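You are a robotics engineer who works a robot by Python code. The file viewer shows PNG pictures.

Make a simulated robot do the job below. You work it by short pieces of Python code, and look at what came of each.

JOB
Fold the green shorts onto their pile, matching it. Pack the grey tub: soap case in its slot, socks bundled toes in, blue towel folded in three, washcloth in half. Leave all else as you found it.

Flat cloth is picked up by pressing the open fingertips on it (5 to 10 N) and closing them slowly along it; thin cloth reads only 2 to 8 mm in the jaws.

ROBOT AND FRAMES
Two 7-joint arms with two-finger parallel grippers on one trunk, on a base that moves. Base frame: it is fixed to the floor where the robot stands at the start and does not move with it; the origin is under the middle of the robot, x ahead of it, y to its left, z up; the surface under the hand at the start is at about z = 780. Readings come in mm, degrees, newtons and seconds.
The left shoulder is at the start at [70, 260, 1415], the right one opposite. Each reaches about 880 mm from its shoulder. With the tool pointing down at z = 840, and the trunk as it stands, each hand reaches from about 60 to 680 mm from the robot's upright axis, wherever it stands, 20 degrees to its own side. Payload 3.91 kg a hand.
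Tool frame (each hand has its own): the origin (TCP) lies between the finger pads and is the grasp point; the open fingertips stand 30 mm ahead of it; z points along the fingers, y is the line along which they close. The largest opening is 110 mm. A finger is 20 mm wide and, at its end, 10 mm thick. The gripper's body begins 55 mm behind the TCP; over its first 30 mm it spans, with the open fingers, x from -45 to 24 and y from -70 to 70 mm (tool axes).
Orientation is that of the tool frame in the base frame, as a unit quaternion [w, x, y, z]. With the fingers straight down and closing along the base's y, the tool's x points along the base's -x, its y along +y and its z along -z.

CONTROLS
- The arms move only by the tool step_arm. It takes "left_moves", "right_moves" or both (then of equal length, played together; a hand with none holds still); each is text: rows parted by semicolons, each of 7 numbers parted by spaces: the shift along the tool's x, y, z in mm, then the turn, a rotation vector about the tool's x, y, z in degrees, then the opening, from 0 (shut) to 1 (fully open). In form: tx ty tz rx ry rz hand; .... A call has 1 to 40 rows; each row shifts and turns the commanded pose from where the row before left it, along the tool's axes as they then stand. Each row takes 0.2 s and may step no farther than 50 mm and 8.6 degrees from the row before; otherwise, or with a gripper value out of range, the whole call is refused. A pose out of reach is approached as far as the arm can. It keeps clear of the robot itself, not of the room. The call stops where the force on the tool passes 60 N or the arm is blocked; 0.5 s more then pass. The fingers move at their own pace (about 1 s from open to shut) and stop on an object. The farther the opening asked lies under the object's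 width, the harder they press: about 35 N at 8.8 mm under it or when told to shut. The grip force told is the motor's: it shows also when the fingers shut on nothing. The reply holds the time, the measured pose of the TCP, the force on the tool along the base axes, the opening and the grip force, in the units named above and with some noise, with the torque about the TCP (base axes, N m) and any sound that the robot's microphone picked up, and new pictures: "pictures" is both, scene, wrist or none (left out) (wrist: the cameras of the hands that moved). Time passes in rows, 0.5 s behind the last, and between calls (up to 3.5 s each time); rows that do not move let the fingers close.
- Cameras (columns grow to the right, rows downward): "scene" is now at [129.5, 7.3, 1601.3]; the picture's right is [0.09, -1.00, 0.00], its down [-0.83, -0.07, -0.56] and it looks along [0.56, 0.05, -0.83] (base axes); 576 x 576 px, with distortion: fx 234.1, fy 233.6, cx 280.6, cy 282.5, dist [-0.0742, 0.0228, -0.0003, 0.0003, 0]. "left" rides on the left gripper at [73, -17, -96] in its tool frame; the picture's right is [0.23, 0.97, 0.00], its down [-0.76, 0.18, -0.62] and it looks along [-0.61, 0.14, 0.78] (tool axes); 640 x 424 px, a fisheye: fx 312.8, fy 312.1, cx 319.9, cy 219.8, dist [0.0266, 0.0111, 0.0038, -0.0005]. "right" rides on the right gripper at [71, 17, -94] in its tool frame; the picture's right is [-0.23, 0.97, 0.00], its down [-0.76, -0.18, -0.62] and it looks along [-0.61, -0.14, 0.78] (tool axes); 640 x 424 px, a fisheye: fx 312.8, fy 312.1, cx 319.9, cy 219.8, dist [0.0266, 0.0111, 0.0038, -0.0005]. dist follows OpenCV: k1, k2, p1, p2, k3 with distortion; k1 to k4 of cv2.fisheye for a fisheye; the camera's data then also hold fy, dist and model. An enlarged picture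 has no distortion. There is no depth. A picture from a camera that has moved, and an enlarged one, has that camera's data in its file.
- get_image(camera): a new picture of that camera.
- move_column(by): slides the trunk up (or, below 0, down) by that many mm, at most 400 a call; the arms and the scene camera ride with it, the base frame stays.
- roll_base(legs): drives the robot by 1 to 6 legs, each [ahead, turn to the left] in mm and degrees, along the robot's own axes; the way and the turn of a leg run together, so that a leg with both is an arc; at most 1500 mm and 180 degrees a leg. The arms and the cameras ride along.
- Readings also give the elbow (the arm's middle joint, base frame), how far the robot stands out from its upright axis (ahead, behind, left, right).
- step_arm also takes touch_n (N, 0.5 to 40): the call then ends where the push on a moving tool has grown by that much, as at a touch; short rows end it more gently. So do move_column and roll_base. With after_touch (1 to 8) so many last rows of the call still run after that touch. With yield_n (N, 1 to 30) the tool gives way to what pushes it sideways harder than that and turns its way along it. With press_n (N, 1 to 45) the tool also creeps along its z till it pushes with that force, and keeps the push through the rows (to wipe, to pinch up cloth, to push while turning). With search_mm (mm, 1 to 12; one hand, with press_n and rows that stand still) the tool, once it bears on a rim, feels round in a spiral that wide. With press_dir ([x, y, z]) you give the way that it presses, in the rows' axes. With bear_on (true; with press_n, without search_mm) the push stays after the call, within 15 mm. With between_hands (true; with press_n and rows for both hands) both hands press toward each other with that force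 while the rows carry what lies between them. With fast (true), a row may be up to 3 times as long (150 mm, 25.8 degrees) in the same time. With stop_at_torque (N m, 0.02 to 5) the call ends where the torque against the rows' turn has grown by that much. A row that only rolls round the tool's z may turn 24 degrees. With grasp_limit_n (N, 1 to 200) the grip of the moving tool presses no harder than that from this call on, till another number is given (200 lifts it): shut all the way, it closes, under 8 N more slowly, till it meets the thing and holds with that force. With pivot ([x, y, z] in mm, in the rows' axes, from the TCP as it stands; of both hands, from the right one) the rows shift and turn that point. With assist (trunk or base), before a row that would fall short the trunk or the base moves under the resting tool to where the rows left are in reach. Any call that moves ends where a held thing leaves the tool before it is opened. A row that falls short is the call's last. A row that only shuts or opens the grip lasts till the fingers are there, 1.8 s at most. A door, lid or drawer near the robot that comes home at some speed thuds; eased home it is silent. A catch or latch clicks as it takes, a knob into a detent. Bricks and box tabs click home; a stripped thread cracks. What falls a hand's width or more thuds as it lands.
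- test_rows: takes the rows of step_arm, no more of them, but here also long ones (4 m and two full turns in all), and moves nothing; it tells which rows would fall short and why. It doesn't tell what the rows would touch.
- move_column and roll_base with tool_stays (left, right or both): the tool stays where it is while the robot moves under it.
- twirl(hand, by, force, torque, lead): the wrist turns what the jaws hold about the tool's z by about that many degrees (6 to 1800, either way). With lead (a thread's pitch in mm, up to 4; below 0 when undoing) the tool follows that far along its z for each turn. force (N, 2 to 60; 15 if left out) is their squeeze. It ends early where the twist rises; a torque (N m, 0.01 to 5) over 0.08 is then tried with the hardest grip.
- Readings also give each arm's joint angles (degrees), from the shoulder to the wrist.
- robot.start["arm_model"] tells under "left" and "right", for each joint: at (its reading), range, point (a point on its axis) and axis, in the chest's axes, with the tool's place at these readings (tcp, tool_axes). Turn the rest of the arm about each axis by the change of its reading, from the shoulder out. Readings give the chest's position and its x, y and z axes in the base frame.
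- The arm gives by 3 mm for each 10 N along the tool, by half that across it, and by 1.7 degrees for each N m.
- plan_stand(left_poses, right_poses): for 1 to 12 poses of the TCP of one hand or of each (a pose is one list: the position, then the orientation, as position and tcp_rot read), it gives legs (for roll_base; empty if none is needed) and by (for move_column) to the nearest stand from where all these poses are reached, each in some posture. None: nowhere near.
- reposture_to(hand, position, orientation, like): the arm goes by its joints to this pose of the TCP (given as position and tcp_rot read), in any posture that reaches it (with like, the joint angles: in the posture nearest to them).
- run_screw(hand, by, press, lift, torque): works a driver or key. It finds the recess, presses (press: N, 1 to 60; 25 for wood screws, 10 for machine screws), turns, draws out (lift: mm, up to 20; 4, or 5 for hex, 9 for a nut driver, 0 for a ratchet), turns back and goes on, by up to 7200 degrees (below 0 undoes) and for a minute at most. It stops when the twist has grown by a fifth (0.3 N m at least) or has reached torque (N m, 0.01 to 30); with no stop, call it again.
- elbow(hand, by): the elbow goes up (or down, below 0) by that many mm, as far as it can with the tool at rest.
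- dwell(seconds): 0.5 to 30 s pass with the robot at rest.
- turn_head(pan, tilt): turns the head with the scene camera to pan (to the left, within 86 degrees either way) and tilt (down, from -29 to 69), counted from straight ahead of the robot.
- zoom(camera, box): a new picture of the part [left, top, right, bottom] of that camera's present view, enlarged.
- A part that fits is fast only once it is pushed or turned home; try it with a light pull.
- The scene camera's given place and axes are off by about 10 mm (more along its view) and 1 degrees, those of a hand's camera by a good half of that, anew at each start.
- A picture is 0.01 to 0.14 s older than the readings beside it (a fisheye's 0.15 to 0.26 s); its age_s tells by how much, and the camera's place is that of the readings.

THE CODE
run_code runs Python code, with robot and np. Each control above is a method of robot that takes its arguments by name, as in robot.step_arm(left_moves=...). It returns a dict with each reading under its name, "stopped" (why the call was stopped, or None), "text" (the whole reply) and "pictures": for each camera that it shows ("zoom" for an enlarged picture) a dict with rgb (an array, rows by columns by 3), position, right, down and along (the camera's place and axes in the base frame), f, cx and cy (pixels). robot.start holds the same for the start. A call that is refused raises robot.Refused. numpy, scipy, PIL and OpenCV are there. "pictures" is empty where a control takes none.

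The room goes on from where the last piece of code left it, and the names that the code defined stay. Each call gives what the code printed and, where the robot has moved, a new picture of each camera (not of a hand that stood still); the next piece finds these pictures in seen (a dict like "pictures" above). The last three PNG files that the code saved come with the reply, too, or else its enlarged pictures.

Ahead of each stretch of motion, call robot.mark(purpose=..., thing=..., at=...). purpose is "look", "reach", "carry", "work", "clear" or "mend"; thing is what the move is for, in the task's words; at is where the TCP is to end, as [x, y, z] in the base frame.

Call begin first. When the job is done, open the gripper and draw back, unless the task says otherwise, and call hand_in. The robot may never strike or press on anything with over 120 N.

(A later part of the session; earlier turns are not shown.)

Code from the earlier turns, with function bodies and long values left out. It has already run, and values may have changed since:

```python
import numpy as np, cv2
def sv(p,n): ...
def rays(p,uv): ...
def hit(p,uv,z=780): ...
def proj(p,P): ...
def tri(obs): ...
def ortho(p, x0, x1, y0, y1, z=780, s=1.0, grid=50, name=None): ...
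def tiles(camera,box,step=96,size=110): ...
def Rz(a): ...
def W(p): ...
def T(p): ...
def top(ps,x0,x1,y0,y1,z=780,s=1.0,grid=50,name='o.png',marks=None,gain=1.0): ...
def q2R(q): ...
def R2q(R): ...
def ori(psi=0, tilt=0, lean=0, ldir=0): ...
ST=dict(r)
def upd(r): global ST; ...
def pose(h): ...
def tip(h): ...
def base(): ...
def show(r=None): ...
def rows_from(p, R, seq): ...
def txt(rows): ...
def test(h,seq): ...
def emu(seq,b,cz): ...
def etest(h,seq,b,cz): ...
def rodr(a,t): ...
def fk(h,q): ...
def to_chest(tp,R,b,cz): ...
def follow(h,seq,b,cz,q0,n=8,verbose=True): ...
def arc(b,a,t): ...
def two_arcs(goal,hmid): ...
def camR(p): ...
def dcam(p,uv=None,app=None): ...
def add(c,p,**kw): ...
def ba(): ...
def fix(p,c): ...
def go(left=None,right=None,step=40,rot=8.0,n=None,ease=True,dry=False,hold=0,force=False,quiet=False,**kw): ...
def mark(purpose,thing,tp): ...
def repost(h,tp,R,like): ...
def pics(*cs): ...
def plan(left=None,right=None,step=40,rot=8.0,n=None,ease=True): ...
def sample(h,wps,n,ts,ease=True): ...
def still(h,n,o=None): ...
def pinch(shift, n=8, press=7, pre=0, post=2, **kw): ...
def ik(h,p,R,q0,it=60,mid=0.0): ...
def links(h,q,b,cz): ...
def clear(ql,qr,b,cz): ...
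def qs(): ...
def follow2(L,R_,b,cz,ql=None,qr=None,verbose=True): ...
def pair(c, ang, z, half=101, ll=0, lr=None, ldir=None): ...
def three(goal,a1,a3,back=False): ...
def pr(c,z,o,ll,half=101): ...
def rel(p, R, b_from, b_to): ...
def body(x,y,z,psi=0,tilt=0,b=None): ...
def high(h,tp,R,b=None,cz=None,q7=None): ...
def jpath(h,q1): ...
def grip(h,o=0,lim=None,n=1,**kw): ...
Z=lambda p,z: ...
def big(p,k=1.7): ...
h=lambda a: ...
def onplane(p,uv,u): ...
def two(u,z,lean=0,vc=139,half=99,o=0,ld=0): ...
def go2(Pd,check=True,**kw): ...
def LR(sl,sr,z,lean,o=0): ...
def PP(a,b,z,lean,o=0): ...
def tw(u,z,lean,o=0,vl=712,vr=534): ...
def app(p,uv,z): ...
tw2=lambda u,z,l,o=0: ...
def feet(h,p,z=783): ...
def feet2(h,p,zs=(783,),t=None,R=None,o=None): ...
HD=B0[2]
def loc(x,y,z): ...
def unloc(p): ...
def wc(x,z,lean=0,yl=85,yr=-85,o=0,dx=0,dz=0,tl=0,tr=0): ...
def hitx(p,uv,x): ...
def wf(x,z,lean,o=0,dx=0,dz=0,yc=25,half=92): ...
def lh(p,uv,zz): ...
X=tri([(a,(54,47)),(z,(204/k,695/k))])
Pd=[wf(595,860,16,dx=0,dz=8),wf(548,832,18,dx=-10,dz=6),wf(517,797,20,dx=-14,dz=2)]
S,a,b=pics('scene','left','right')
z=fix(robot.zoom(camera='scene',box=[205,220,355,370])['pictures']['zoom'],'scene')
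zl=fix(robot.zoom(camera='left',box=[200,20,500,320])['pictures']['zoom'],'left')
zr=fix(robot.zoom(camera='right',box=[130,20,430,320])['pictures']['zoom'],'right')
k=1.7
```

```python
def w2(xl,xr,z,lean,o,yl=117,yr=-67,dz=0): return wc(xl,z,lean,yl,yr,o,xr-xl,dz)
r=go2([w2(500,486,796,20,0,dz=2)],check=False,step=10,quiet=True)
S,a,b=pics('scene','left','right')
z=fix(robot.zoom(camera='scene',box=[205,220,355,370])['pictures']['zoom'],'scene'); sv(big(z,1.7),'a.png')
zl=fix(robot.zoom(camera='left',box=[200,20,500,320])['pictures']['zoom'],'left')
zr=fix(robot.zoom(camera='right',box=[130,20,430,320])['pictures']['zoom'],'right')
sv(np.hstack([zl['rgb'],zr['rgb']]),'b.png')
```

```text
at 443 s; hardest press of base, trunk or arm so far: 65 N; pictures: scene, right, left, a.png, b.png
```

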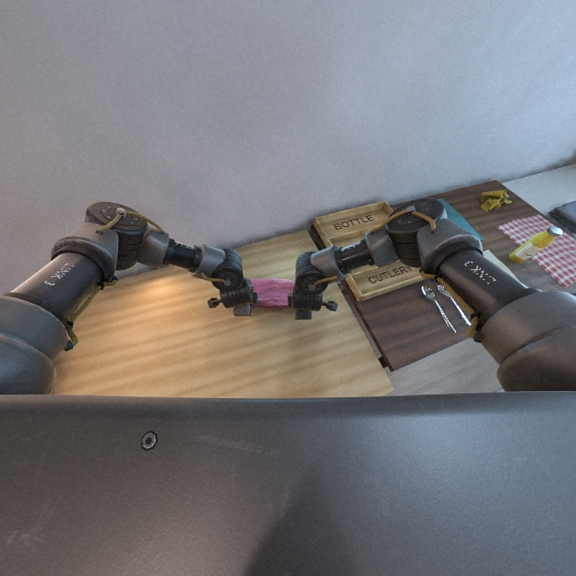

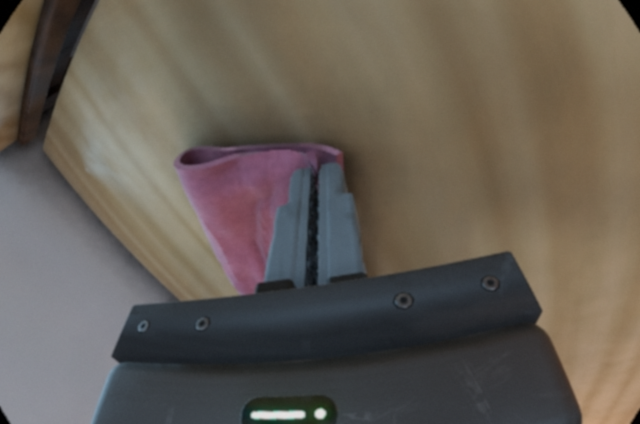

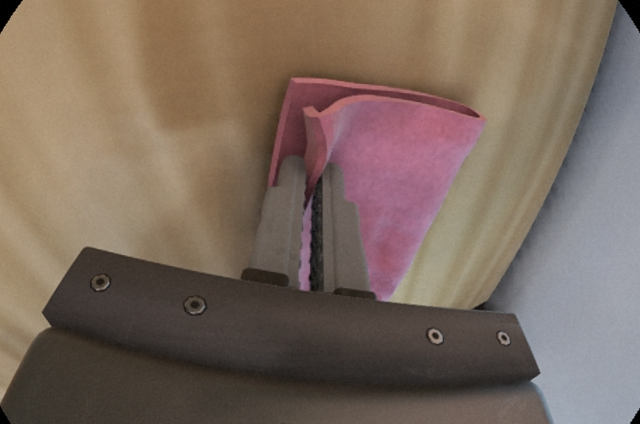

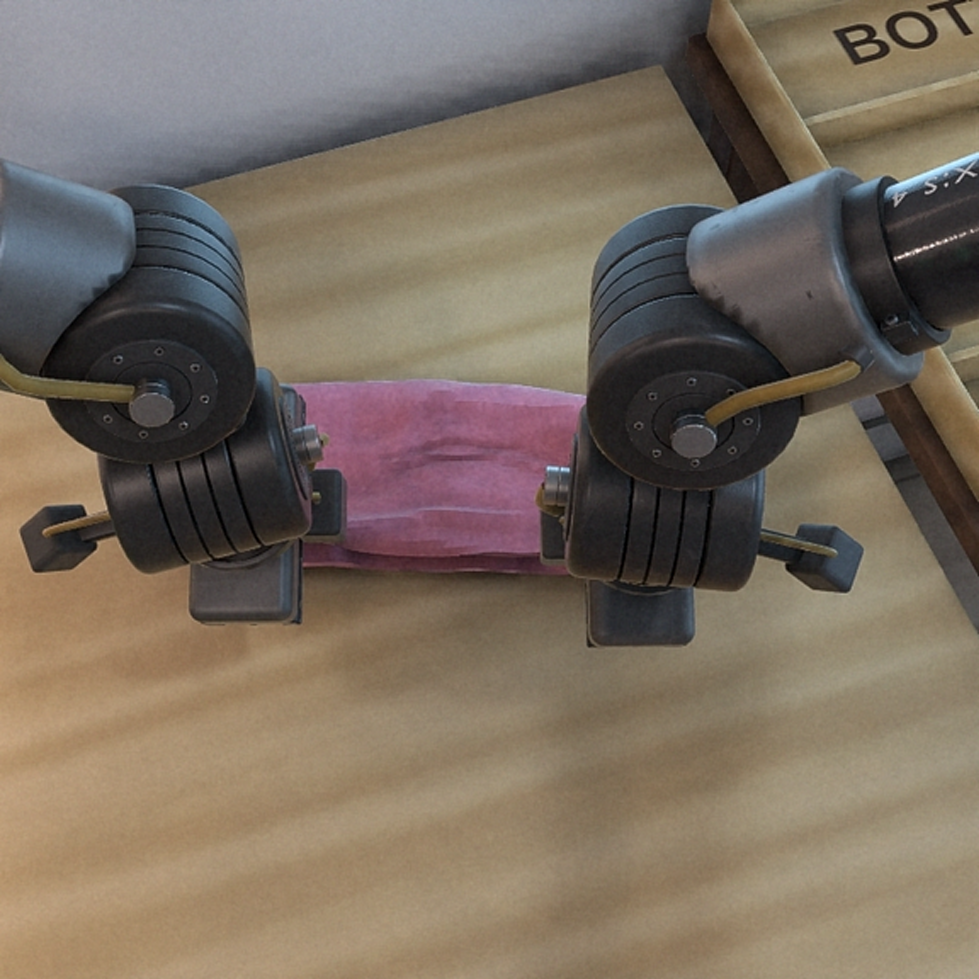

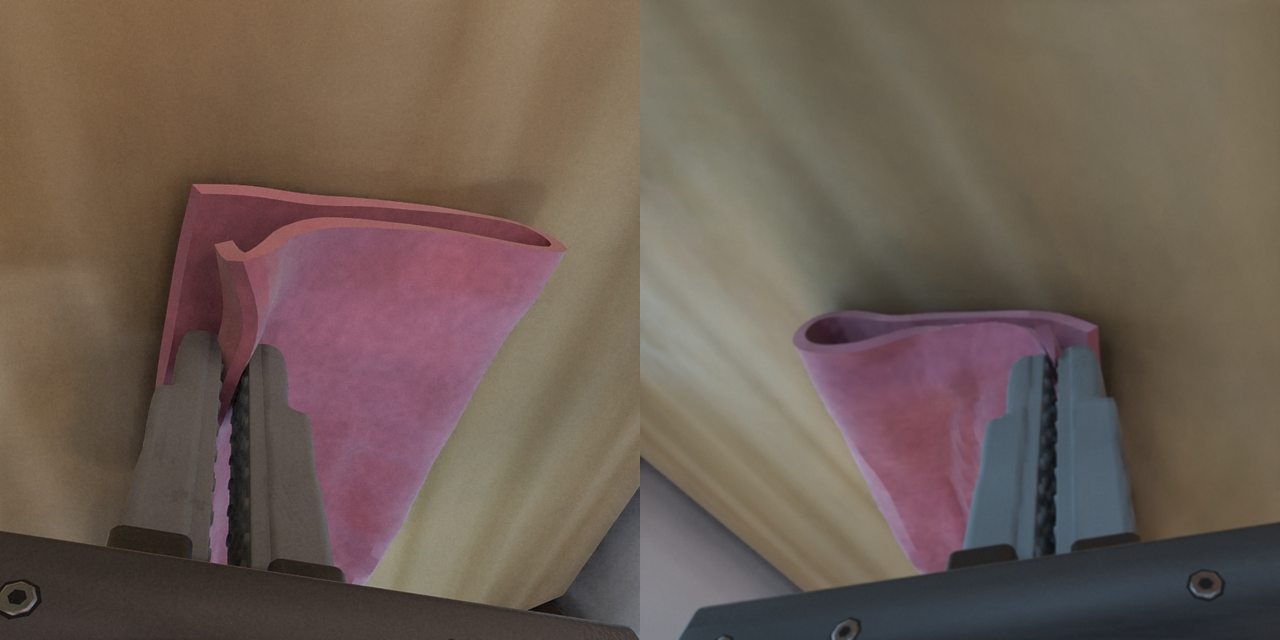

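```python
print('L low corner',lh(zl,(193,186),785),'fold',lh(zl,(566,249),787),lh(zl,(460,410),789),lh(zl,(375,570),789))
print('R low corner',lh(zr,(1098-640,327),788),'fold',lh(zr,(793-640,342),789),lh(zr,(850-640,455),790),lh(zr,(915-640,570),790))
print('S fold',[lh(z,(u/k,v/k),790) for u,v in [(310,383),(440,379),(580,396)]])
print('S top',[lh(z,(u/k,v/k),795) for u,v in [(350,550),(440,557),(540,553)]])
print('S low',[lh(z,(u/k,v/k),783) for u,v in [(320,566),(440,574),(560,575)]])
print(unloc(tip('left')),unloc(tip('right')))
```

```text
L low corner [486.8 160.6 785. ] fold [610.5 159.8 787. ] [603.7  97.2 789. ] [611.   -4.2 789. ]
R low corner [475.2 -78.6 788. ] fold [599.7 -77.8 789. ] [605.6 -20.  790. ] [611.   66.3 790. ]
S fold [array([597.7, 104.9, 790. ]), array([599.6,  28.9, 790. ]), array([587. , -52.7, 790. ])]
S top [array([486.8,  76.8, 795. ]), array([482.1,  27.9, 795. ]), array([483.9, -26.4, 795. ])]
S low [array([483.1,  94.1, 783. ]), array([477.6,  28.2, 783. ]), array([476.3, -37.5, 783. ])]
[500.18982565 117.08685973 795.65341533] [485.85458989 -67.28332445 798.06882521]
at 443 s; hardest press of base, trunk or arm so far: 65 N; pictures: none, as the robot has not moved
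```

```python
Pd=[w2(497,483,806,20,0,dz=2),w2(492,478,800,20,0,dz=2),w2(486,474,800,18,32,dz=2),w2(490,484,835,10,46,yl=126,yr=-50)]
mark('work','washcloth',loc(490,38,835))
r=go2(Pd,check=False,step=8,n=14)
S,a,b=pics('scene','left','right')
z=fix(robot.zoom(camera='scene',box=[205,220,355,370])['pictures']['zoom'],'scene'); sv(big(z,1.7),'a.png')
zl=fix(robot.zoom(camera='left',box=[200,20,500,320])['pictures']['zoom'],'left')
zr=fix(robot.zoom(camera='right',box=[130,20,430,320])['pictures']['zoom'],'right')
sv(np.hstack([zl['rgb'],zr['rgb']]),'b.png')
```

```text
left tip [ 805.7 -161.5  835. ] z [ 0.16 -0.05 -0.99] face -109 open 45.5 gf 0.1 F [-0.1 -0.2  0.4] elb [ 819.   44. 1255.] q [77, 14, -120, 94, -56, -24, 79]
right tip [ 741.4 -326.   835.1] z [ 0.17 -0.05 -0.98] face 70 open 45.6 gf 0.1 F [-0.2  0.  -0.4] elb [ 628. -503. 1247.] q [76, 3, -118, 87, -59, -22, 84]
base [ 301.3 -117.9  -19.4] chest z 1352.9 t 445.7
  > left joints allow a turn about the tool's z of: [260.0, -100.0]
  > right joints allow a turn about the tool's z of: [100.0, -270.0]
  > hardest press of base, trunk or arm so far: 65 N
  > stops so far: 4
at 446 s; hardest press of base, trunk or arm so far: 65 N; pictures: scene, right, left, a.png, b.png
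```

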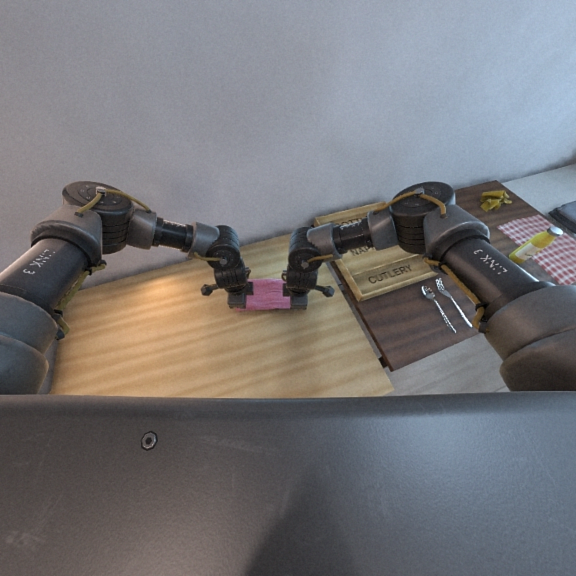

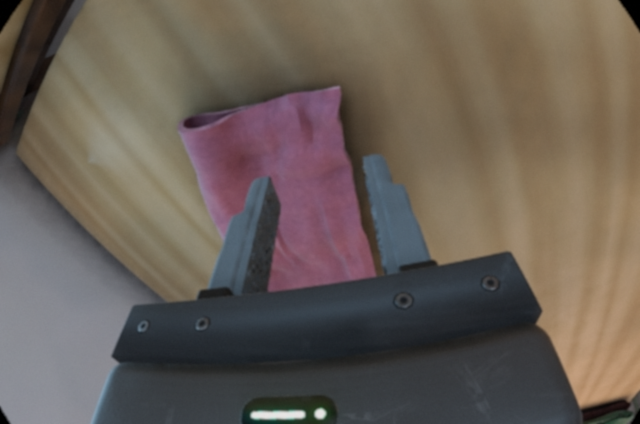

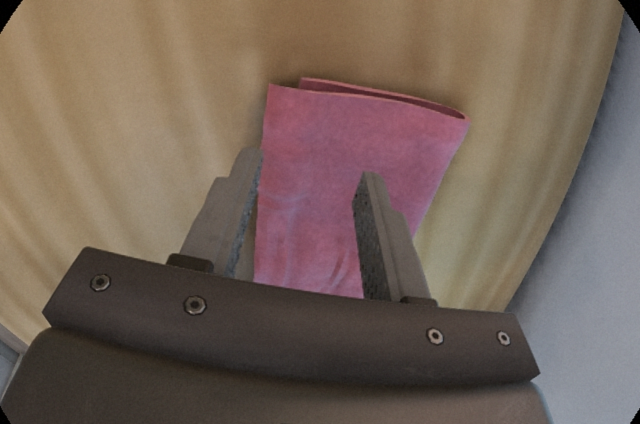

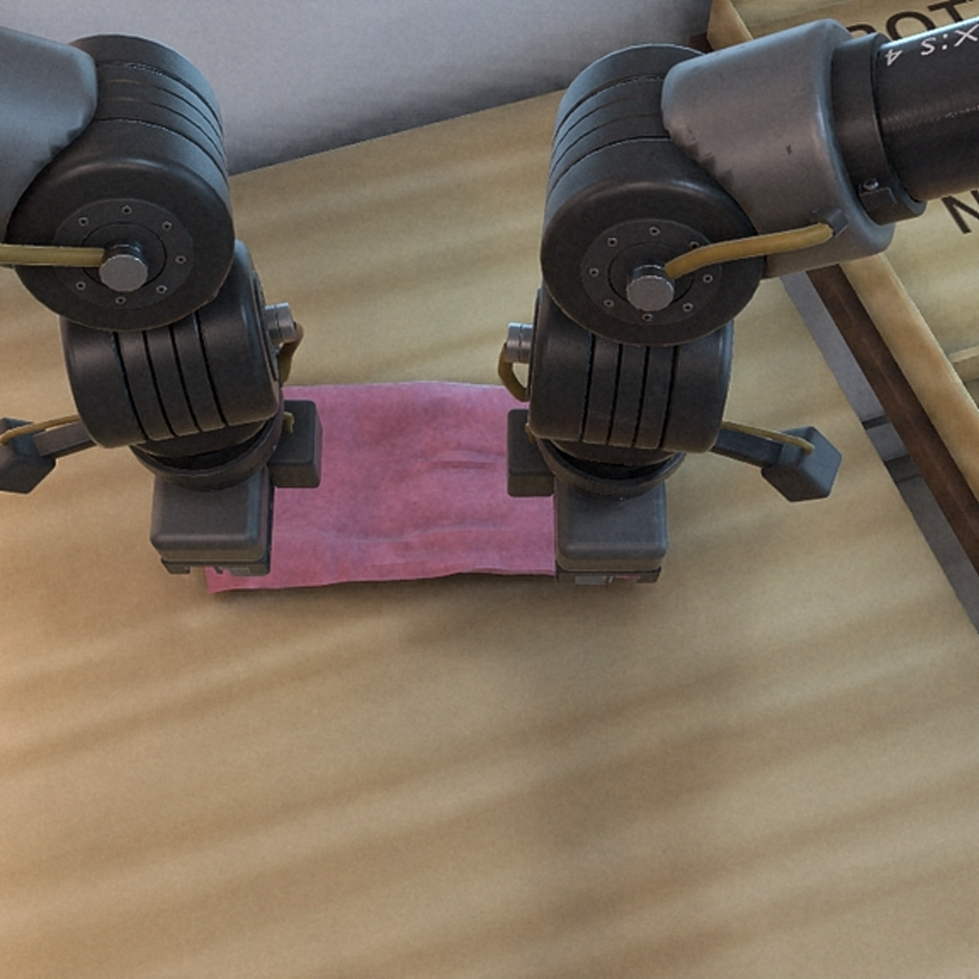

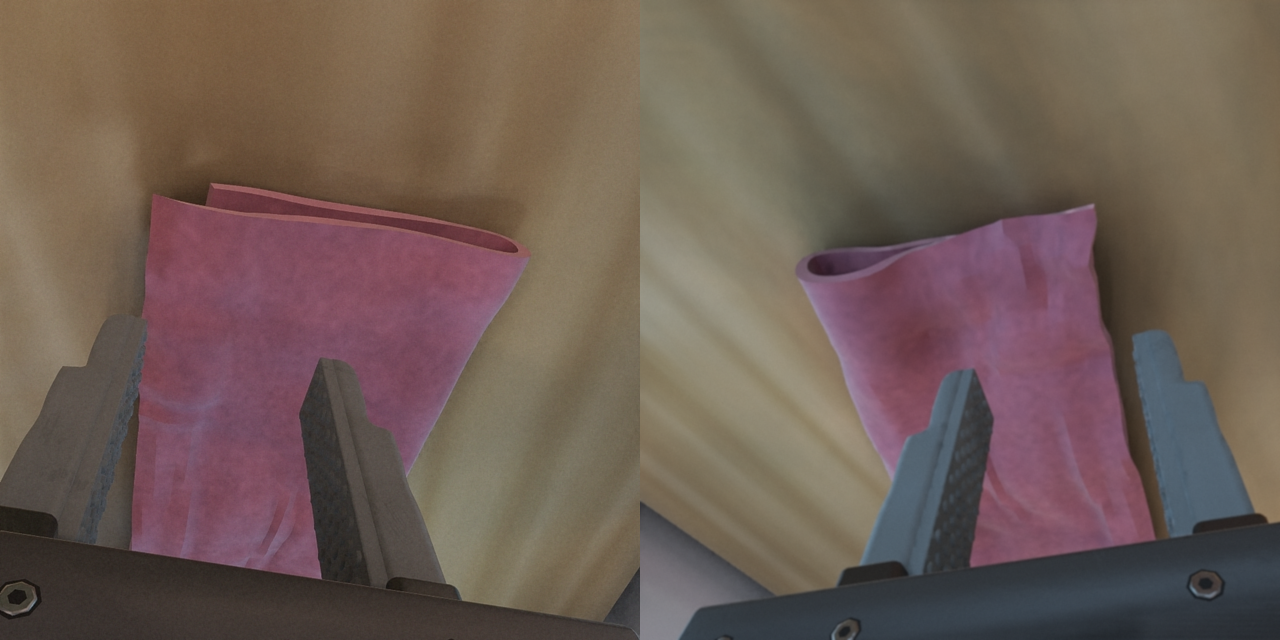

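```python
print('L low corner',lh(zl,(211,185),785),'top corner',lh(zl,(153,196),788),'fold',lh(zl,(529,256),787),lh(zl,(410,470),789),'top edge',[lh(zl,uv,788) for uv in [(145,300),(139,420),(133,545)]],'top side',lh(zl,(350,224),789),'low side',lh(zl,(350,204),783))
print('R top corner',lh(zr,(1094-640,206),791),'fold',lh(zr,(796-640,270),789),lh(zr,(890-640,470),790),'edge',[lh(zr,(u-640,v),788) for u,v in [(1094,260),(1112,360),(1135,470),(1152,538)]])
print('S fold',[lh(z,(u/k,v/k),790) for u,v in [(290,386),(440,380),(520,386)]])
print('S top',[lh(z,(u/k,v/k),788) for u,v in [(210,592),(300,586),(400,579),(480,571),(550,574)]])
X=tri([(zl,(153,196)),(z,(210/k,592/k))]); print(unloc(T(X[0])),X[1])
z2=fix(robot.zoom(camera='right',box=[270,60,380,170])['pictures']['zoom'],'right')
z3=fix(robot.zoom(camera='scene',box=[225,275,315,335])['pictures']['zoom'],'scene')
sv(z2,'a.png'); sv(big(z3,2),'b.png')
```

```text
L low corner [485.8 160.9 785. ] top corner [469.  155.4 788. ] fold [602.7 159.7 787. ] [601.9  56.3 789. ] top edge [array([470.3, 122.4, 788. ]), array([473.6,  71.8, 788. ]), array([478.6,  -4.1, 788. ])] top side [531.5 158.9 789. ] low side [531.8 163.4 783. ]
R top corner [473.  -84.1 791. ] fold [589.9 -81.8 789. ] [599.4  21.9 790. ] edge [array([476.9, -66.1, 788. ]), array([477.5, -26.2, 788. ]), array([477.1,  32.7, 788. ]), array([475.3,  80.9, 788. ])]
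S fold [array([595.6, 116.7, 790. ]), array([598.9,  29.1, 790. ]), array([594.2, -17.7, 790. ])]
S top [array([465.8, 152.4, 788. ]), array([468.9, 104. , 788. ]), array([472.4,  49.9, 788. ]), array([476.7,   6.5, 788. ]), array([474.5, -31.6, 788. ])]
[469.24759648 153.67730216 781.        ] [0.2, 0.2]
at 446 s; hardest press of base, trunk or arm so far: 65 N; pictures: a.png, b.png
```

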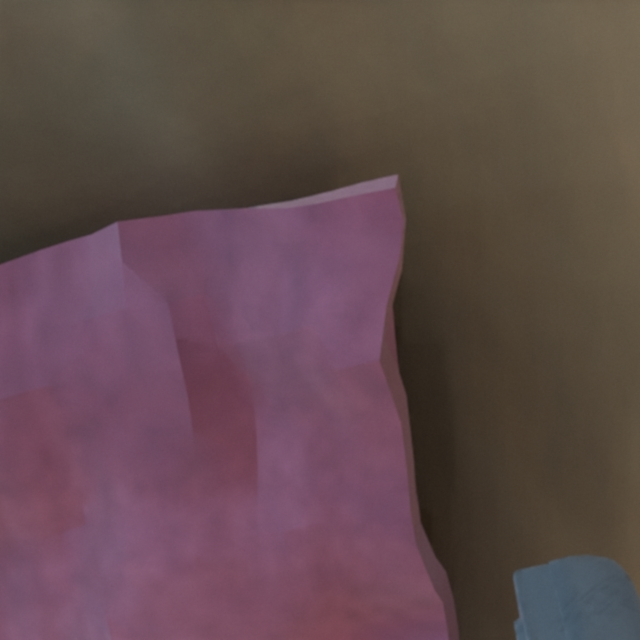

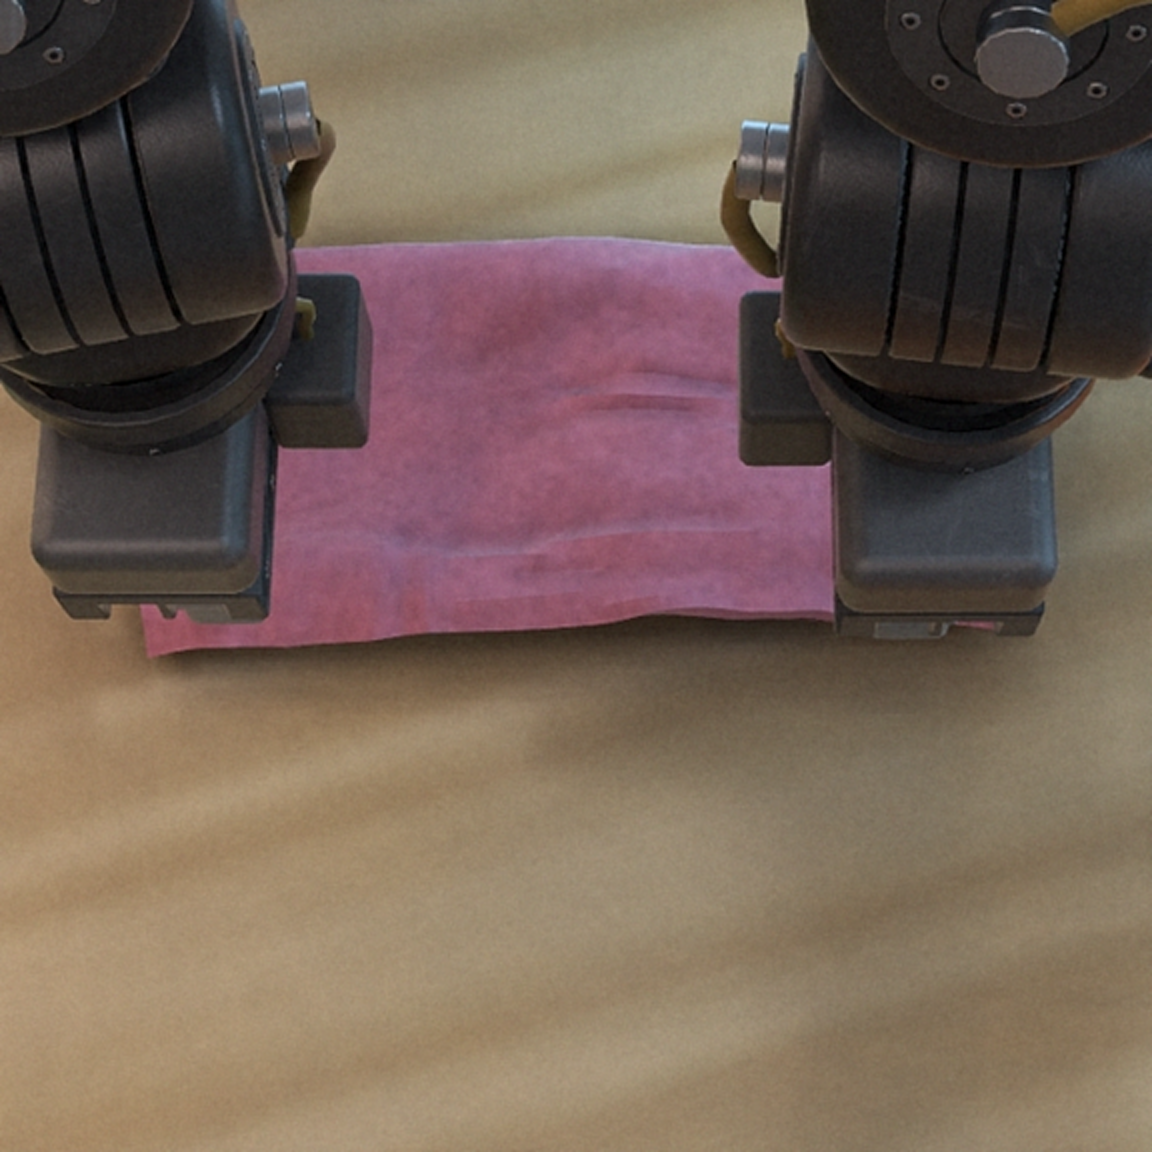

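```python
def wl(x,z,lean,o,y=124): return (loc(x,y,z),ori(HD-90,0,lean,HD),o)
def wr(x,z,lean,o,y=-50): return (loc(x,y,z),ori(HD+90,0,lean,HD),o)
mark('reach','washcloth',loc(500,38,786))
r=go2([(wl(492,802,12,60,128),wr(492,810,6,46)),(wl(492,787.5,12,60,128),wr(493,798,5,46))],check=False,step=14,quiet=True)
r=go2([(wl(505,786,12,44,128),wr(493,793,5,46))],check=False,n=6,ease=False)
a,b=pics('left','right')
zl=fix(robot.zoom(camera='left',box=[200,20,500,320])['pictures']['zoom'],'left')
zr=fix(robot.zoom(camera='right',box=[130,20,430,320])['pictures']['zoom'],'right')
sv(np.hstack([zl['rgb'],zr['rgb']]),'b.png')
```

```text
left tip [ 818.4 -164.2  786.7] z [ 0.19 -0.07 -0.98] face -110 open 43.5 gf 1.1 F [-1.9  1.2  4.2] elb [ 807.   40. 1220.] q [72, 12, -122, 85, -49, -26, 71]
right tip [ 749.2 -328.9  793.3] z [ 0.08 -0.03 -1.  ] face 71 open 45.6 gf 0.0 F [ 0.1 -0.2 -0.1] elb [ 625. -485. 1222.] q [72, 1, -121, 74, -54, -14, 75]
base [ 301.3 -117.9  -19.4] chest z 1352.5 t 448.7
  > left joints allow a turn about the tool's z of: [250.0, -290.0]
  > right joints allow a turn about the tool's z of: [130.0, -260.0]
  > hardest press of base, trunk or arm so far: 65 N
  > stops so far: 4
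at 449 s; hardest press of base, trunk or arm so far: 65 N; pictures: scene, right, left, b.png
```

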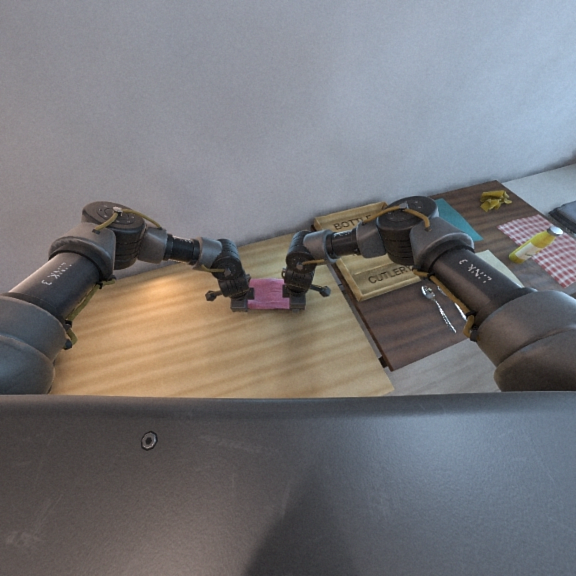

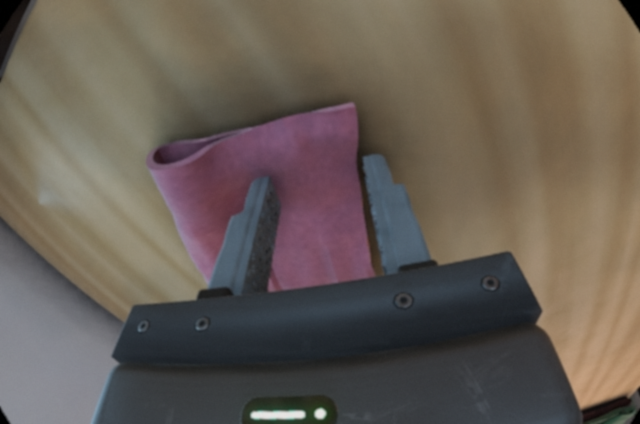

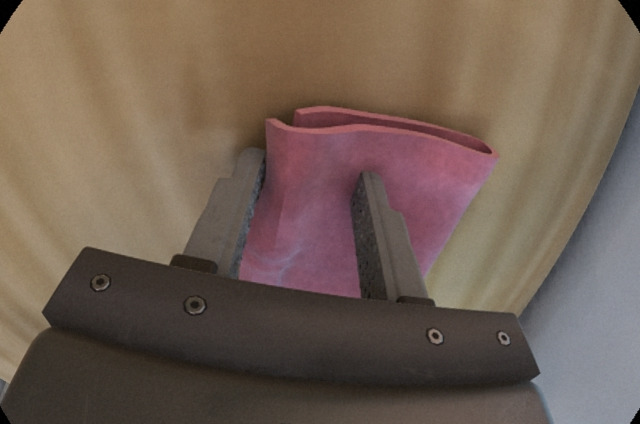

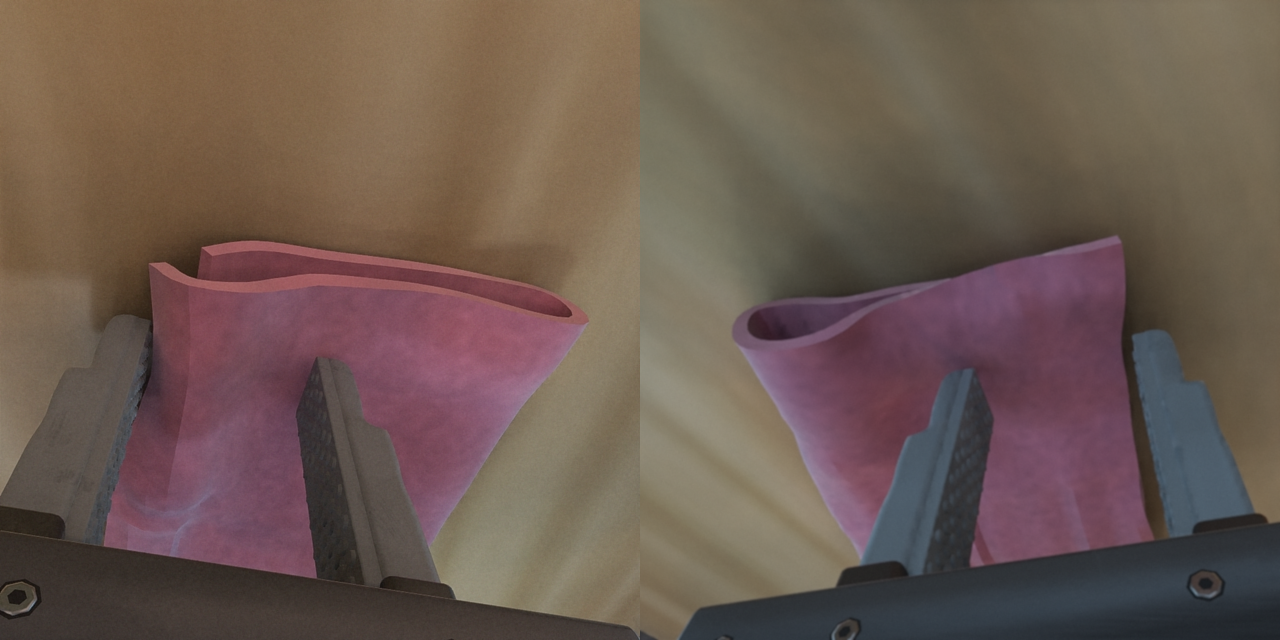

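```python
print('L low corner',lh(zl,(204,250),785),'top corner',lh(zl,(151,264),789),'fold',lh(zl,(587,320),787),lh(zl,(440,530),789),'top side',lh(zl,(350,282),791),'low side',lh(zl,(350,255),783))
print('R top corner',lh(zr,(1118-640,238),790),'fold',lh(zr,(733-640,332),789),'edge',[lh(zr,(u-640,v),787) for u,v in [(1124,300),(1128,400),(1150,535)]])
z3=fix(robot.zoom(camera='scene',box=[225,265,315,325])['pictures']['zoom'],'scene'); sv(big(z3,2),'b.png')
```

```text
L low corner [492.  160.1 785. ] top corner [479.9 156.6 789. ] fold [608.1 158.  787. ] [603.9  66.4 789. ] top side [527.6 160.1 791. ] low side [529.2 163.9 783. ]
R top corner [469.6 -86.4 790. ] fold [588.7 -81.8 789. ] edge [array([470.8, -68.4, 787. ]), array([474.7, -34.9, 787. ]), array([475.9,  30.6, 787. ])]
at 449 s; hardest press of base, trunk or arm so far: 65 N; pictures: b.png
```

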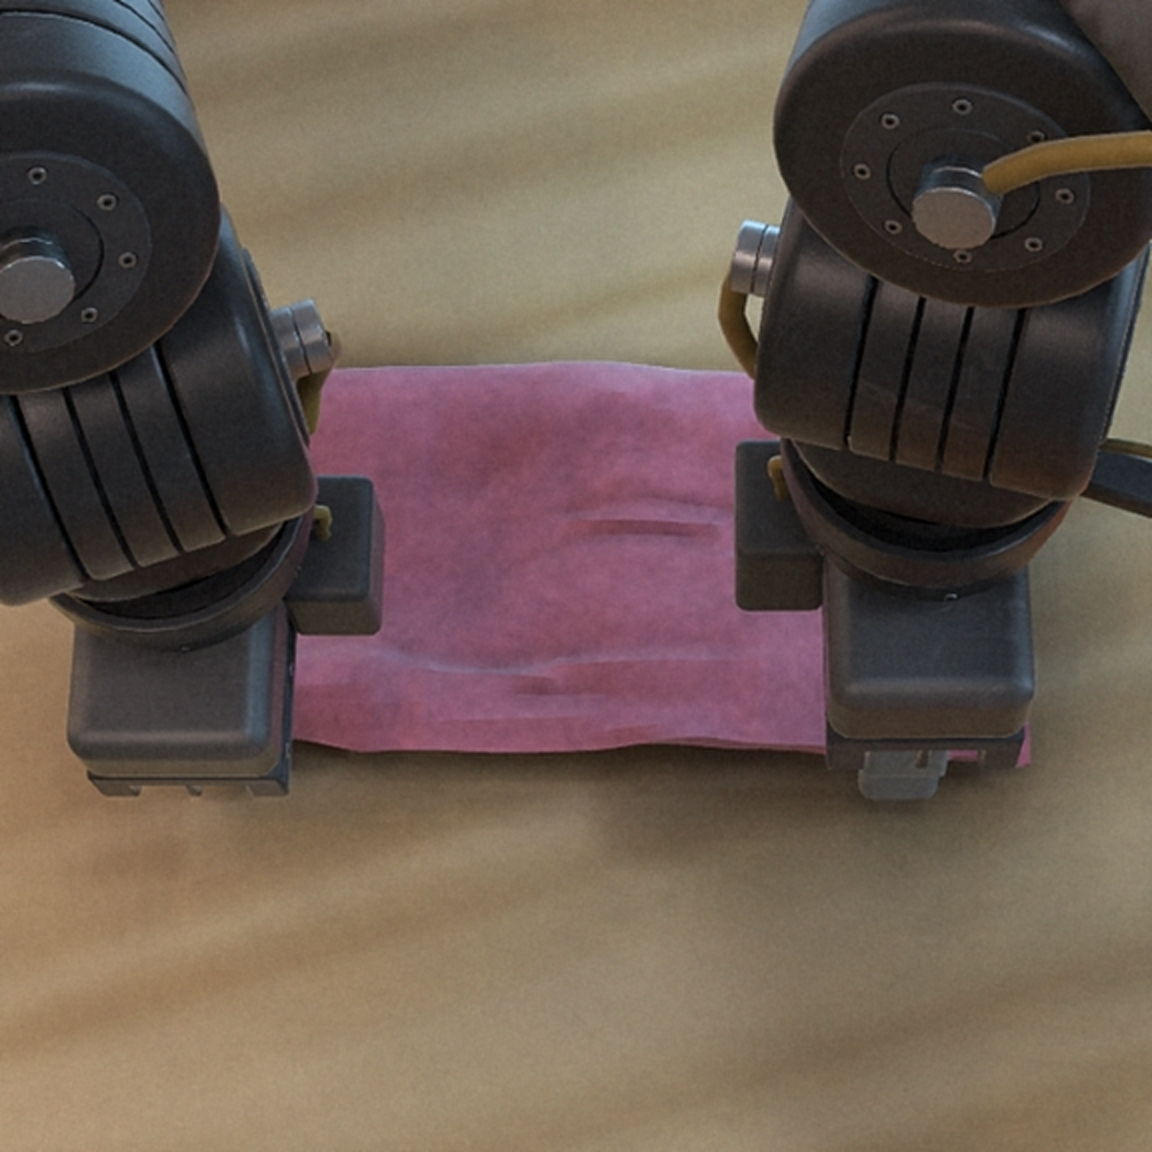

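```python
r=go2([(wl(504.5,785,5,44,126),wr(491,787,5,46))],check=False,n=3,quiet=True)
fx=Rz(HD)@np.array([1,0,0.])
r=pinch({'left':17*fx,'right':18*fx},pre=3,press=7,grasp_limit_n=18)
a,b=pics('left','right')
zl=fix(robot.zoom(camera='left',box=[200,20,500,320])['pictures']['zoom'],'left')
zr=fix(robot.zoom(camera='right',box=[130,20,430,320])['pictures']['zoom'],'right')
sv(np.hstack([zl['rgb'],zr['rgb']]),'b.png')
print(unloc(tip('left')),unloc(tip('right')))
```

```text
left tip [ 835.3 -173.3  786.3] z [ 0.08 -0.04 -1.  ] face -109 open 10.4 gf 16.3 F [-1.9  0.   7.4] elb [ 805.   25. 1221.] q [72, 10, -120, 74, -51, -13, 66]
right tip [ 764.8 -333.3  785.7] z [ 0.08 -0.03 -1.  ] face 71 open 8.5 gf 18.0 F [-1.   0.3  6.5] elb [ 625. -474. 1217.] q [71, -1, -121, 68, -54, -12, 71]
base [ 301.3 -117.9  -19.4] chest z 1352.5 t 453.4
  > left joints allow a turn about the tool's z of: [250.0, -290.0]
  > right joints allow a turn about the tool's z of: [240.0, -260.0]
  > hardest press of base, trunk or arm so far: 65 N
  > stops so far: 4
[522.02976673 125.12828865 786.32475596] [508.63856217 -49.18929477 785.72052385]
at 453 s; hardest press of base, trunk or arm so far: 65 N; pictures: scene, right, left, b.png
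```

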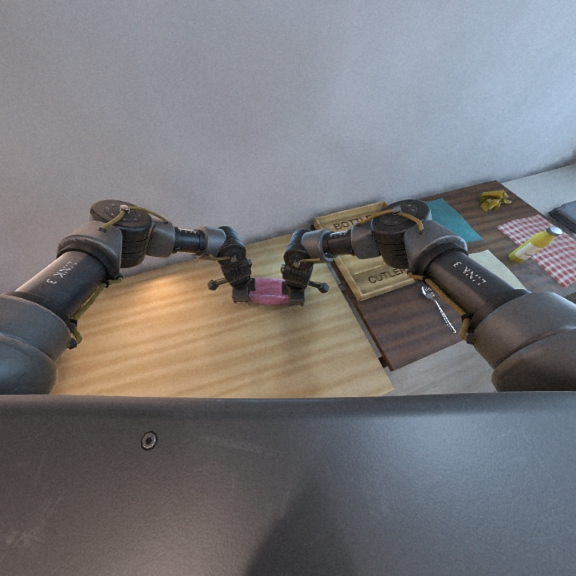

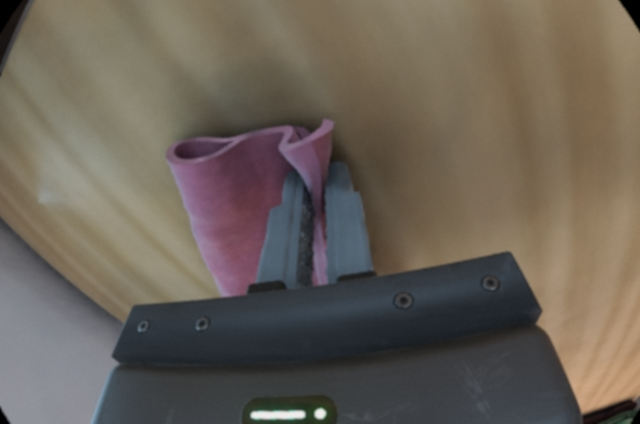

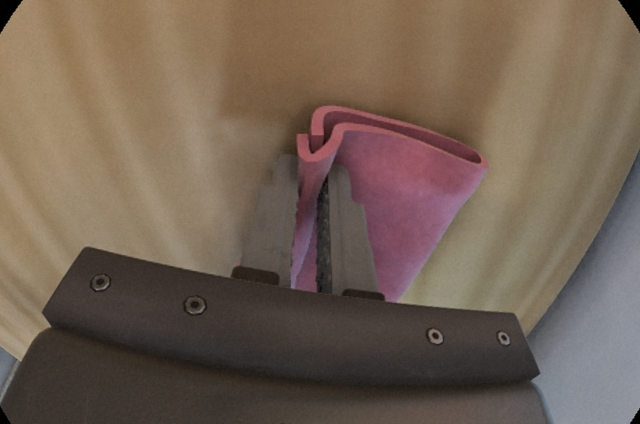

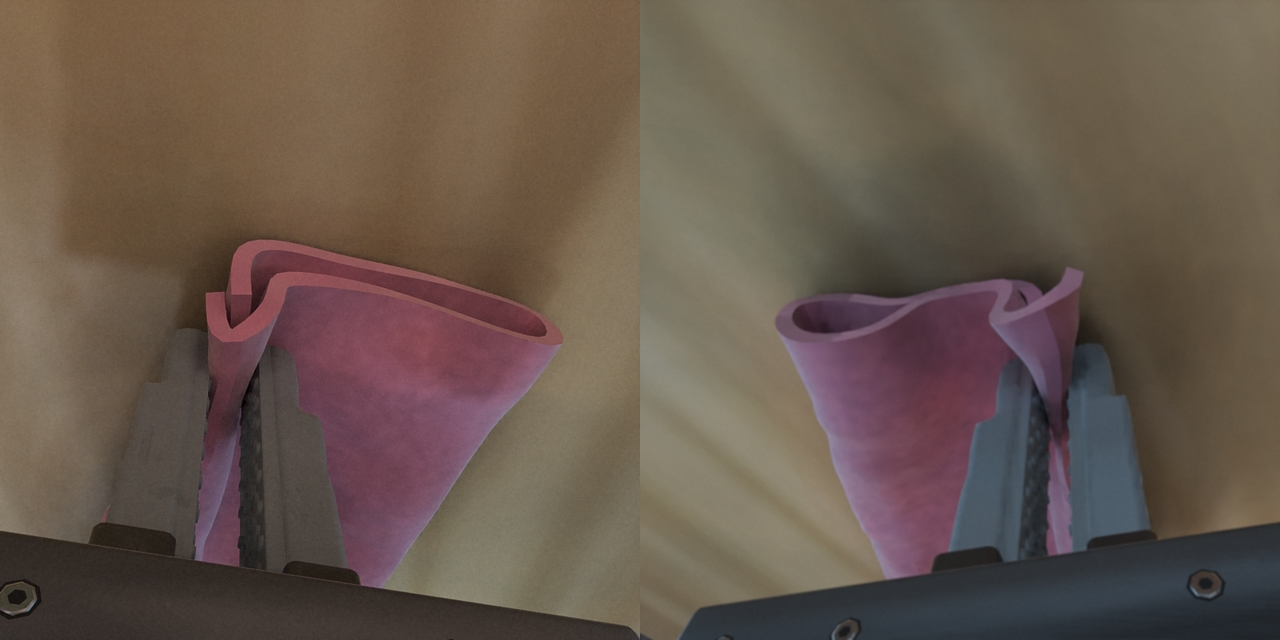

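```python
mark('carry','washcloth',loc(500,38,1010))
Pd=[(wl(540,850,8,0,125),wr(529,850,8,0,-49)),(wl(530,920,12,0,125),wr(523,920,12,0,-49)),(wl(490,1010,18,0,125),wr(485,1010,18,0,-49))]
r=go2(Pd,check=True,step=30)
a,b=pics('left','right')
zl=fix(robot.zoom(camera='left',box=[200,20,460,280])['pictures']['zoom'],'left')
zr=fix(robot.zoom(camera='right',box=[180,20,440,280])['pictures']['zoom'],'right')
sv(np.hstack([zl['rgb'],zr['rgb']]),'b.png')
```

```text
[ 852. -179.  850.] [ 784. -340.  850.] err 0 0 clear 174 [  74   14 -108   81  -63  -19   65] [  74    4 -108   75  -65  -19   71]
   [ 843. -176.  920.] [ 778. -338.  920.] err 0 0 clear 174 [  83   17 -109   96  -67  -21   78] [  83    5 -109   90  -69  -19   84]
   [ 805. -163. 1010.] [ 743. -325. 1010.] err 0 0 clear 162 [  96   16 -112  118  -73  -22  101] [  97    4 -112  111  -72  -18  107]
left tip [ 806.  -163.3 1007. ] z [ 0.29 -0.1  -0.95] face -109 open 6.8 gf 25.2 F [ 0.3 -0.7  0.1] elb [ 830.   45. 1390.] q [98, 15, -115, 118, -70, -21, 102]
right tip [ 744.3 -326.7 1007. ] z [ 0.29 -0.1  -0.95] face 70 open 7.9 gf 16.0 F [ 0.1 -0.4 -0.5] elb [ 640. -507. 1389.] q [98, 3, -114, 111, -71, -18, 107]
base [ 301.3 -117.9  -19.4] chest z 1350.9 t 455.8
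  > left joints allow a turn about the tool's z of: [280.0, -70.0]
  > right joints allow a turn about the tool's z of: [60.0, -290.0]
  > hardest press of base, trunk or arm so far: 65 N
  > stops so far: 4
at 456 s; hardest press of base, trunk or arm so far: 65 N; pictures: scene, right, left, b.png
```

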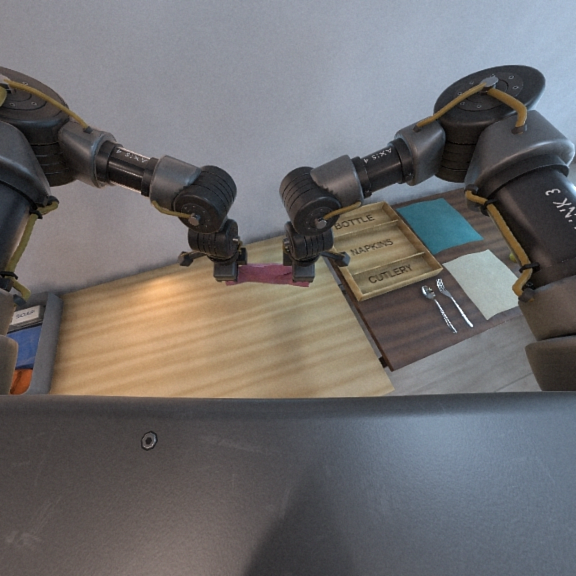

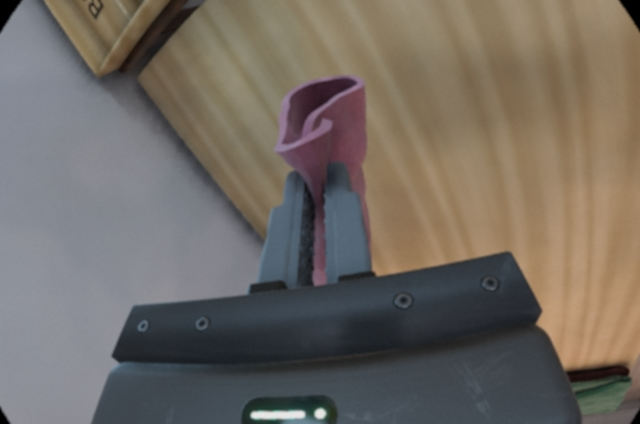

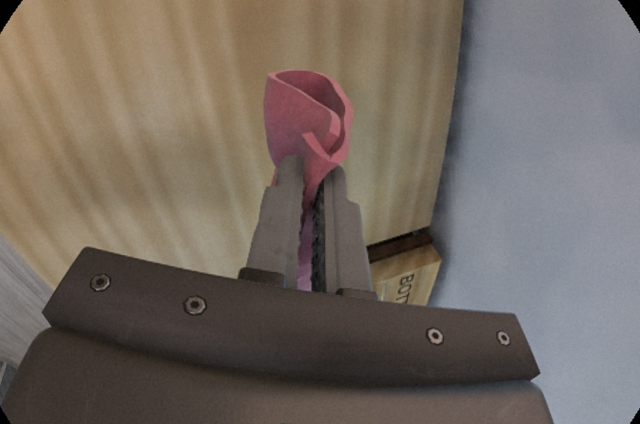

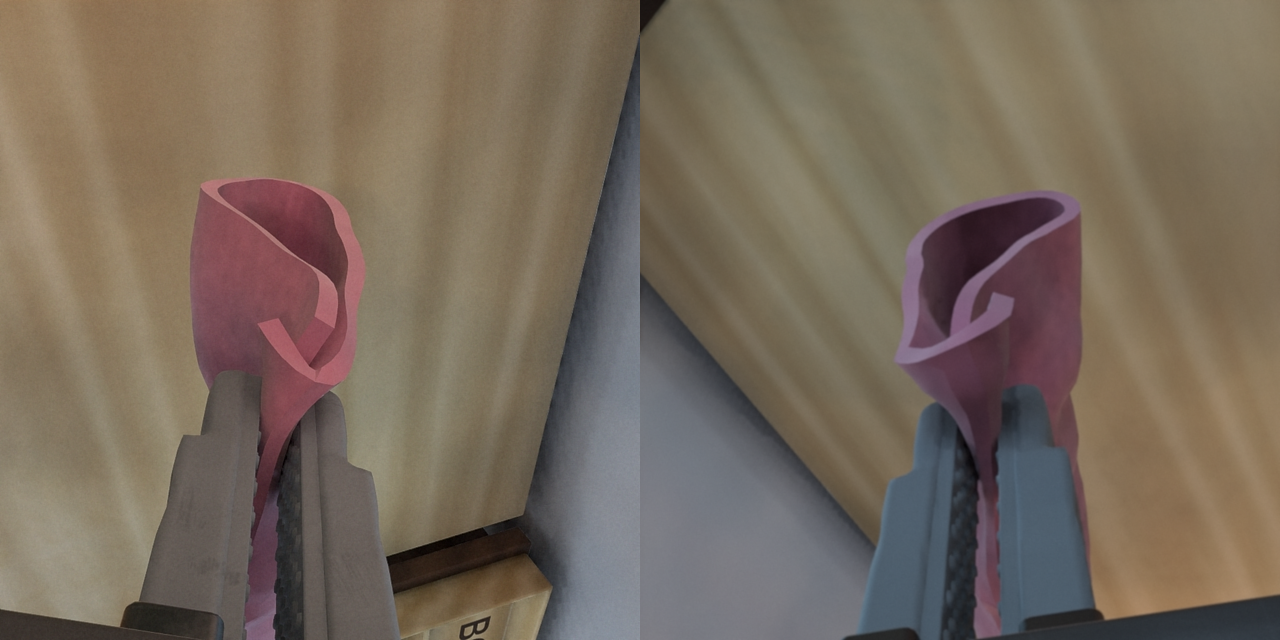

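```python
from scipy.optimize import minimize
goal=np.array([345,300,31.7])
def sim(legs,b=None,n=12):
    b=base() if b is None else b; out=[]
    for a_,t_ in legs:
        for i in range(1,n+1): out.append(arc(b,a_*i/n,t_*i/n))
        b=out[-1]
    return np.array(out)
def colu(P_):
    h_=np.radians(P_[:,2]); return P_[:,0]-60*np.cos(h_)+65*np.abs(np.sin(h_))
def L_(x): return [[x[0],x[1]],[x[2],x[3]],[x[4],x[5]]]
def cost(x): return abs(x[0])+abs(x[2])+abs(x[4])+3.5*(np.hypot(x[1],1)+np.hypot(x[3],1)+np.hypot(x[5],1))
cons=[{'type':'eq','fun':lambda x: sim(L_(x))[-1]-goal},{'type':'ineq','fun':lambda x: 331-colu(sim(L_(x)))},
      {'type':'ineq','fun':lambda x: np.hypot(*(sim(L_(x))[:,:2]-[410,-460]).T)-345}]
res=minimize(cost,[-150,40,250,40,150,-30],constraints=cons,method='SLSQP'); legs=np.round(L_(res.x),1).tolist()
print(res.success,legs,res.fun); P_=sim(legs,n=4); print(np.c_[P_,colu(P_)].round())
def tw2(u,z,lean,o=0,du=-4,vl=718,vr=544): return (np.array([u,vl,z],float),ori(-90,0,lean,0),o),(np.array([u+du,vr,z],float),ori(90,0,lean,0),o)
for cz in (1351,1316):
    print(cz); Pd=[tw2(900,990,22),tw2(968,905,25),tw2(930,850,26),tw2(872,812,26),tw2(830,816,26,32),tw2(820,900,20,32)]
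    follow2([p[0] for p in Pd],[p[1] for p in Pd],goal,cz)
```

```text
True [[-50.8, 109.5], [302.0, -0.2], [168.7, -58.2]] 1111.7677755075556
[[ 289. -117.    8.  238.]
 [ 277. -121.   35.  266.]
 [ 269. -131.   63.  299.]
 [ 266. -143.   90.  331.]
 [ 266.  -68.   90.  331.]
 [ 266.    8.   90.  331.]
 [ 266.   83.   90.  331.]
 [ 266.  159.   90.  331.]
 [ 271.  201.   75.  319.]
 [ 287.  240.   61.  314.]
 [ 312.  274.   46.  317.]
 [ 345.  300.   32.  328.]]
1351
   [900. 718. 990.] [896. 544. 990.] err 0 0 clear 171 [  88    9 -108   65  -53   -4   26] [  93    0 -113   81  -76  -14  114]
   [968. 718. 905.] [964. 544. 905.] err 0 0 clear 152 [  75  -13 -123   15  -40   19   15] [  79    1 -109   59  -69  -25   91]
   [930. 718. 850.] [926. 544. 850.] err 0 0 clear 174 [  70   -1 -107   34  -39   -1    7] [  72   -1 -107   57  -67  -33   92]
   [872. 718. 812.] [868. 544. 812.] err 0 0 clear 173 [  67    9 -107   54  -35  -12   10] [  66   -4 -107   59  -68  -39   97]
   [830. 718. 816.] [826. 544. 816.] err 0 0 clear 171 [  67   17 -107   68  -35  -19   13] [  65   -6 -108   64  -73  -41  106]
   [820. 718. 900.] [816. 544. 900.] err 0 0 clear 170 [  79   18 -107   78  -50  -16   25] [  80   -5 -113   80  -77  -24  120]
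1316
   [900. 718. 990.] [896. 544. 990.] err 0 0 clear 170 [  92   10 -108   67  -55   -2   28] [  98    0 -114   84  -76  -10  116]
   [968. 718. 905.] [964. 544. 905.] err 0 0 clear 164 [  79   -7 -108   26  -48    7    8] [  83    2 -110   63  -72  -22   95]
   [930. 718. 850.] [926. 544. 850.] err 0 0 clear 174 [  75    2 -107   44  -42   -4   12] [  76    0 -109   63  -71  -30   98]
   [872. 718. 812.] [868. 544. 812.] err 0 0 clear 172 [  71   12 -107   61  -38  -14   14] [  71   -3 -109   65  -73  -36  104]
   [830. 718. 816.] [826. 544. 816.] err 0 0 clear 169 [  71   18 -107   74  -38  -20   17] [  71   -6 -111   71  -77  -36  114]
   [820. 718. 900.] [816. 544. 900.] err 0 0 clear 171 [  83   19 -107   82  -53  -14   29] [  86   -5 -114   85  -77  -19  124]
at 456 s; hardest press of base, trunk or arm so far: 65 N; pictures: none, as the robot has not moved
```

```python
cons2=cons+[{'type':'ineq','fun':lambda x: 66-sim(L_(x))[:,2]}]
res=minimize(cost,[-200,70,350,5,100,-25],constraints=cons2,method='SLSQP'); legs=np.round(L_(res.x),1).tolist()
print(res.success,legs,res.fun); P_=sim(legs,n=4); print(np.c_[P_,colu(P_)].round())
assert res.success
mark('carry','washcloth',np.array([950,630,900.]))
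r=upd(robot.roll_base(legs=legs)); show(r)
S,a,b=pics('scene','left','right')
```

```text
True [[-246.4, 85.4], [493.2, 0.0], [75.6, -34.3]] 1237.6519555574705
[[ 241. -109.    2.  183.]
 [ 181. -122.   23.  152.]
 [ 130. -156.   45.  133.]
 [  95. -207.   66.  130.]
 [ 146.  -94.   66.  181.]
 [ 196.   19.   66.  231.]
 [ 246.  131.   66.  281.]
 [ 296.  244.   66.  331.]
 [ 305.  261.   57.  327.]
 [ 316.  276.   49.  326.]
 [ 330.  289.   40.  326.]
 [ 345.  300.   32.  328.]]
left tip [ 694.1  666.1 1007.2] z [ 0.26  0.17 -0.95] face -58 open 6.5 gf 24.1 F [ 0.3 -0.4  0.4] elb [ 546.  815. 1390.] q [98, 15, -115, 118, -70, -21, 102]
right tip [ 783.3  515.9 1006.7] z [ 0.26  0.16 -0.95] face -238 open 7.5 gf 16.9 F [ 0.3 -0.1 -0.7] elb [ 860.  323. 1389.] q [98, 3, -113, 111, -71, -18, 107]
base [342.8 301.8  32. ] chest z 1350.9 t 465.1
  > hardest press of base, trunk or arm so far: 65 N
  > stops so far: 4
  > cut short: leg 1
at 465 s; hardest press of base, trunk or arm so far: 65 N; pictures: scene, right, left
```

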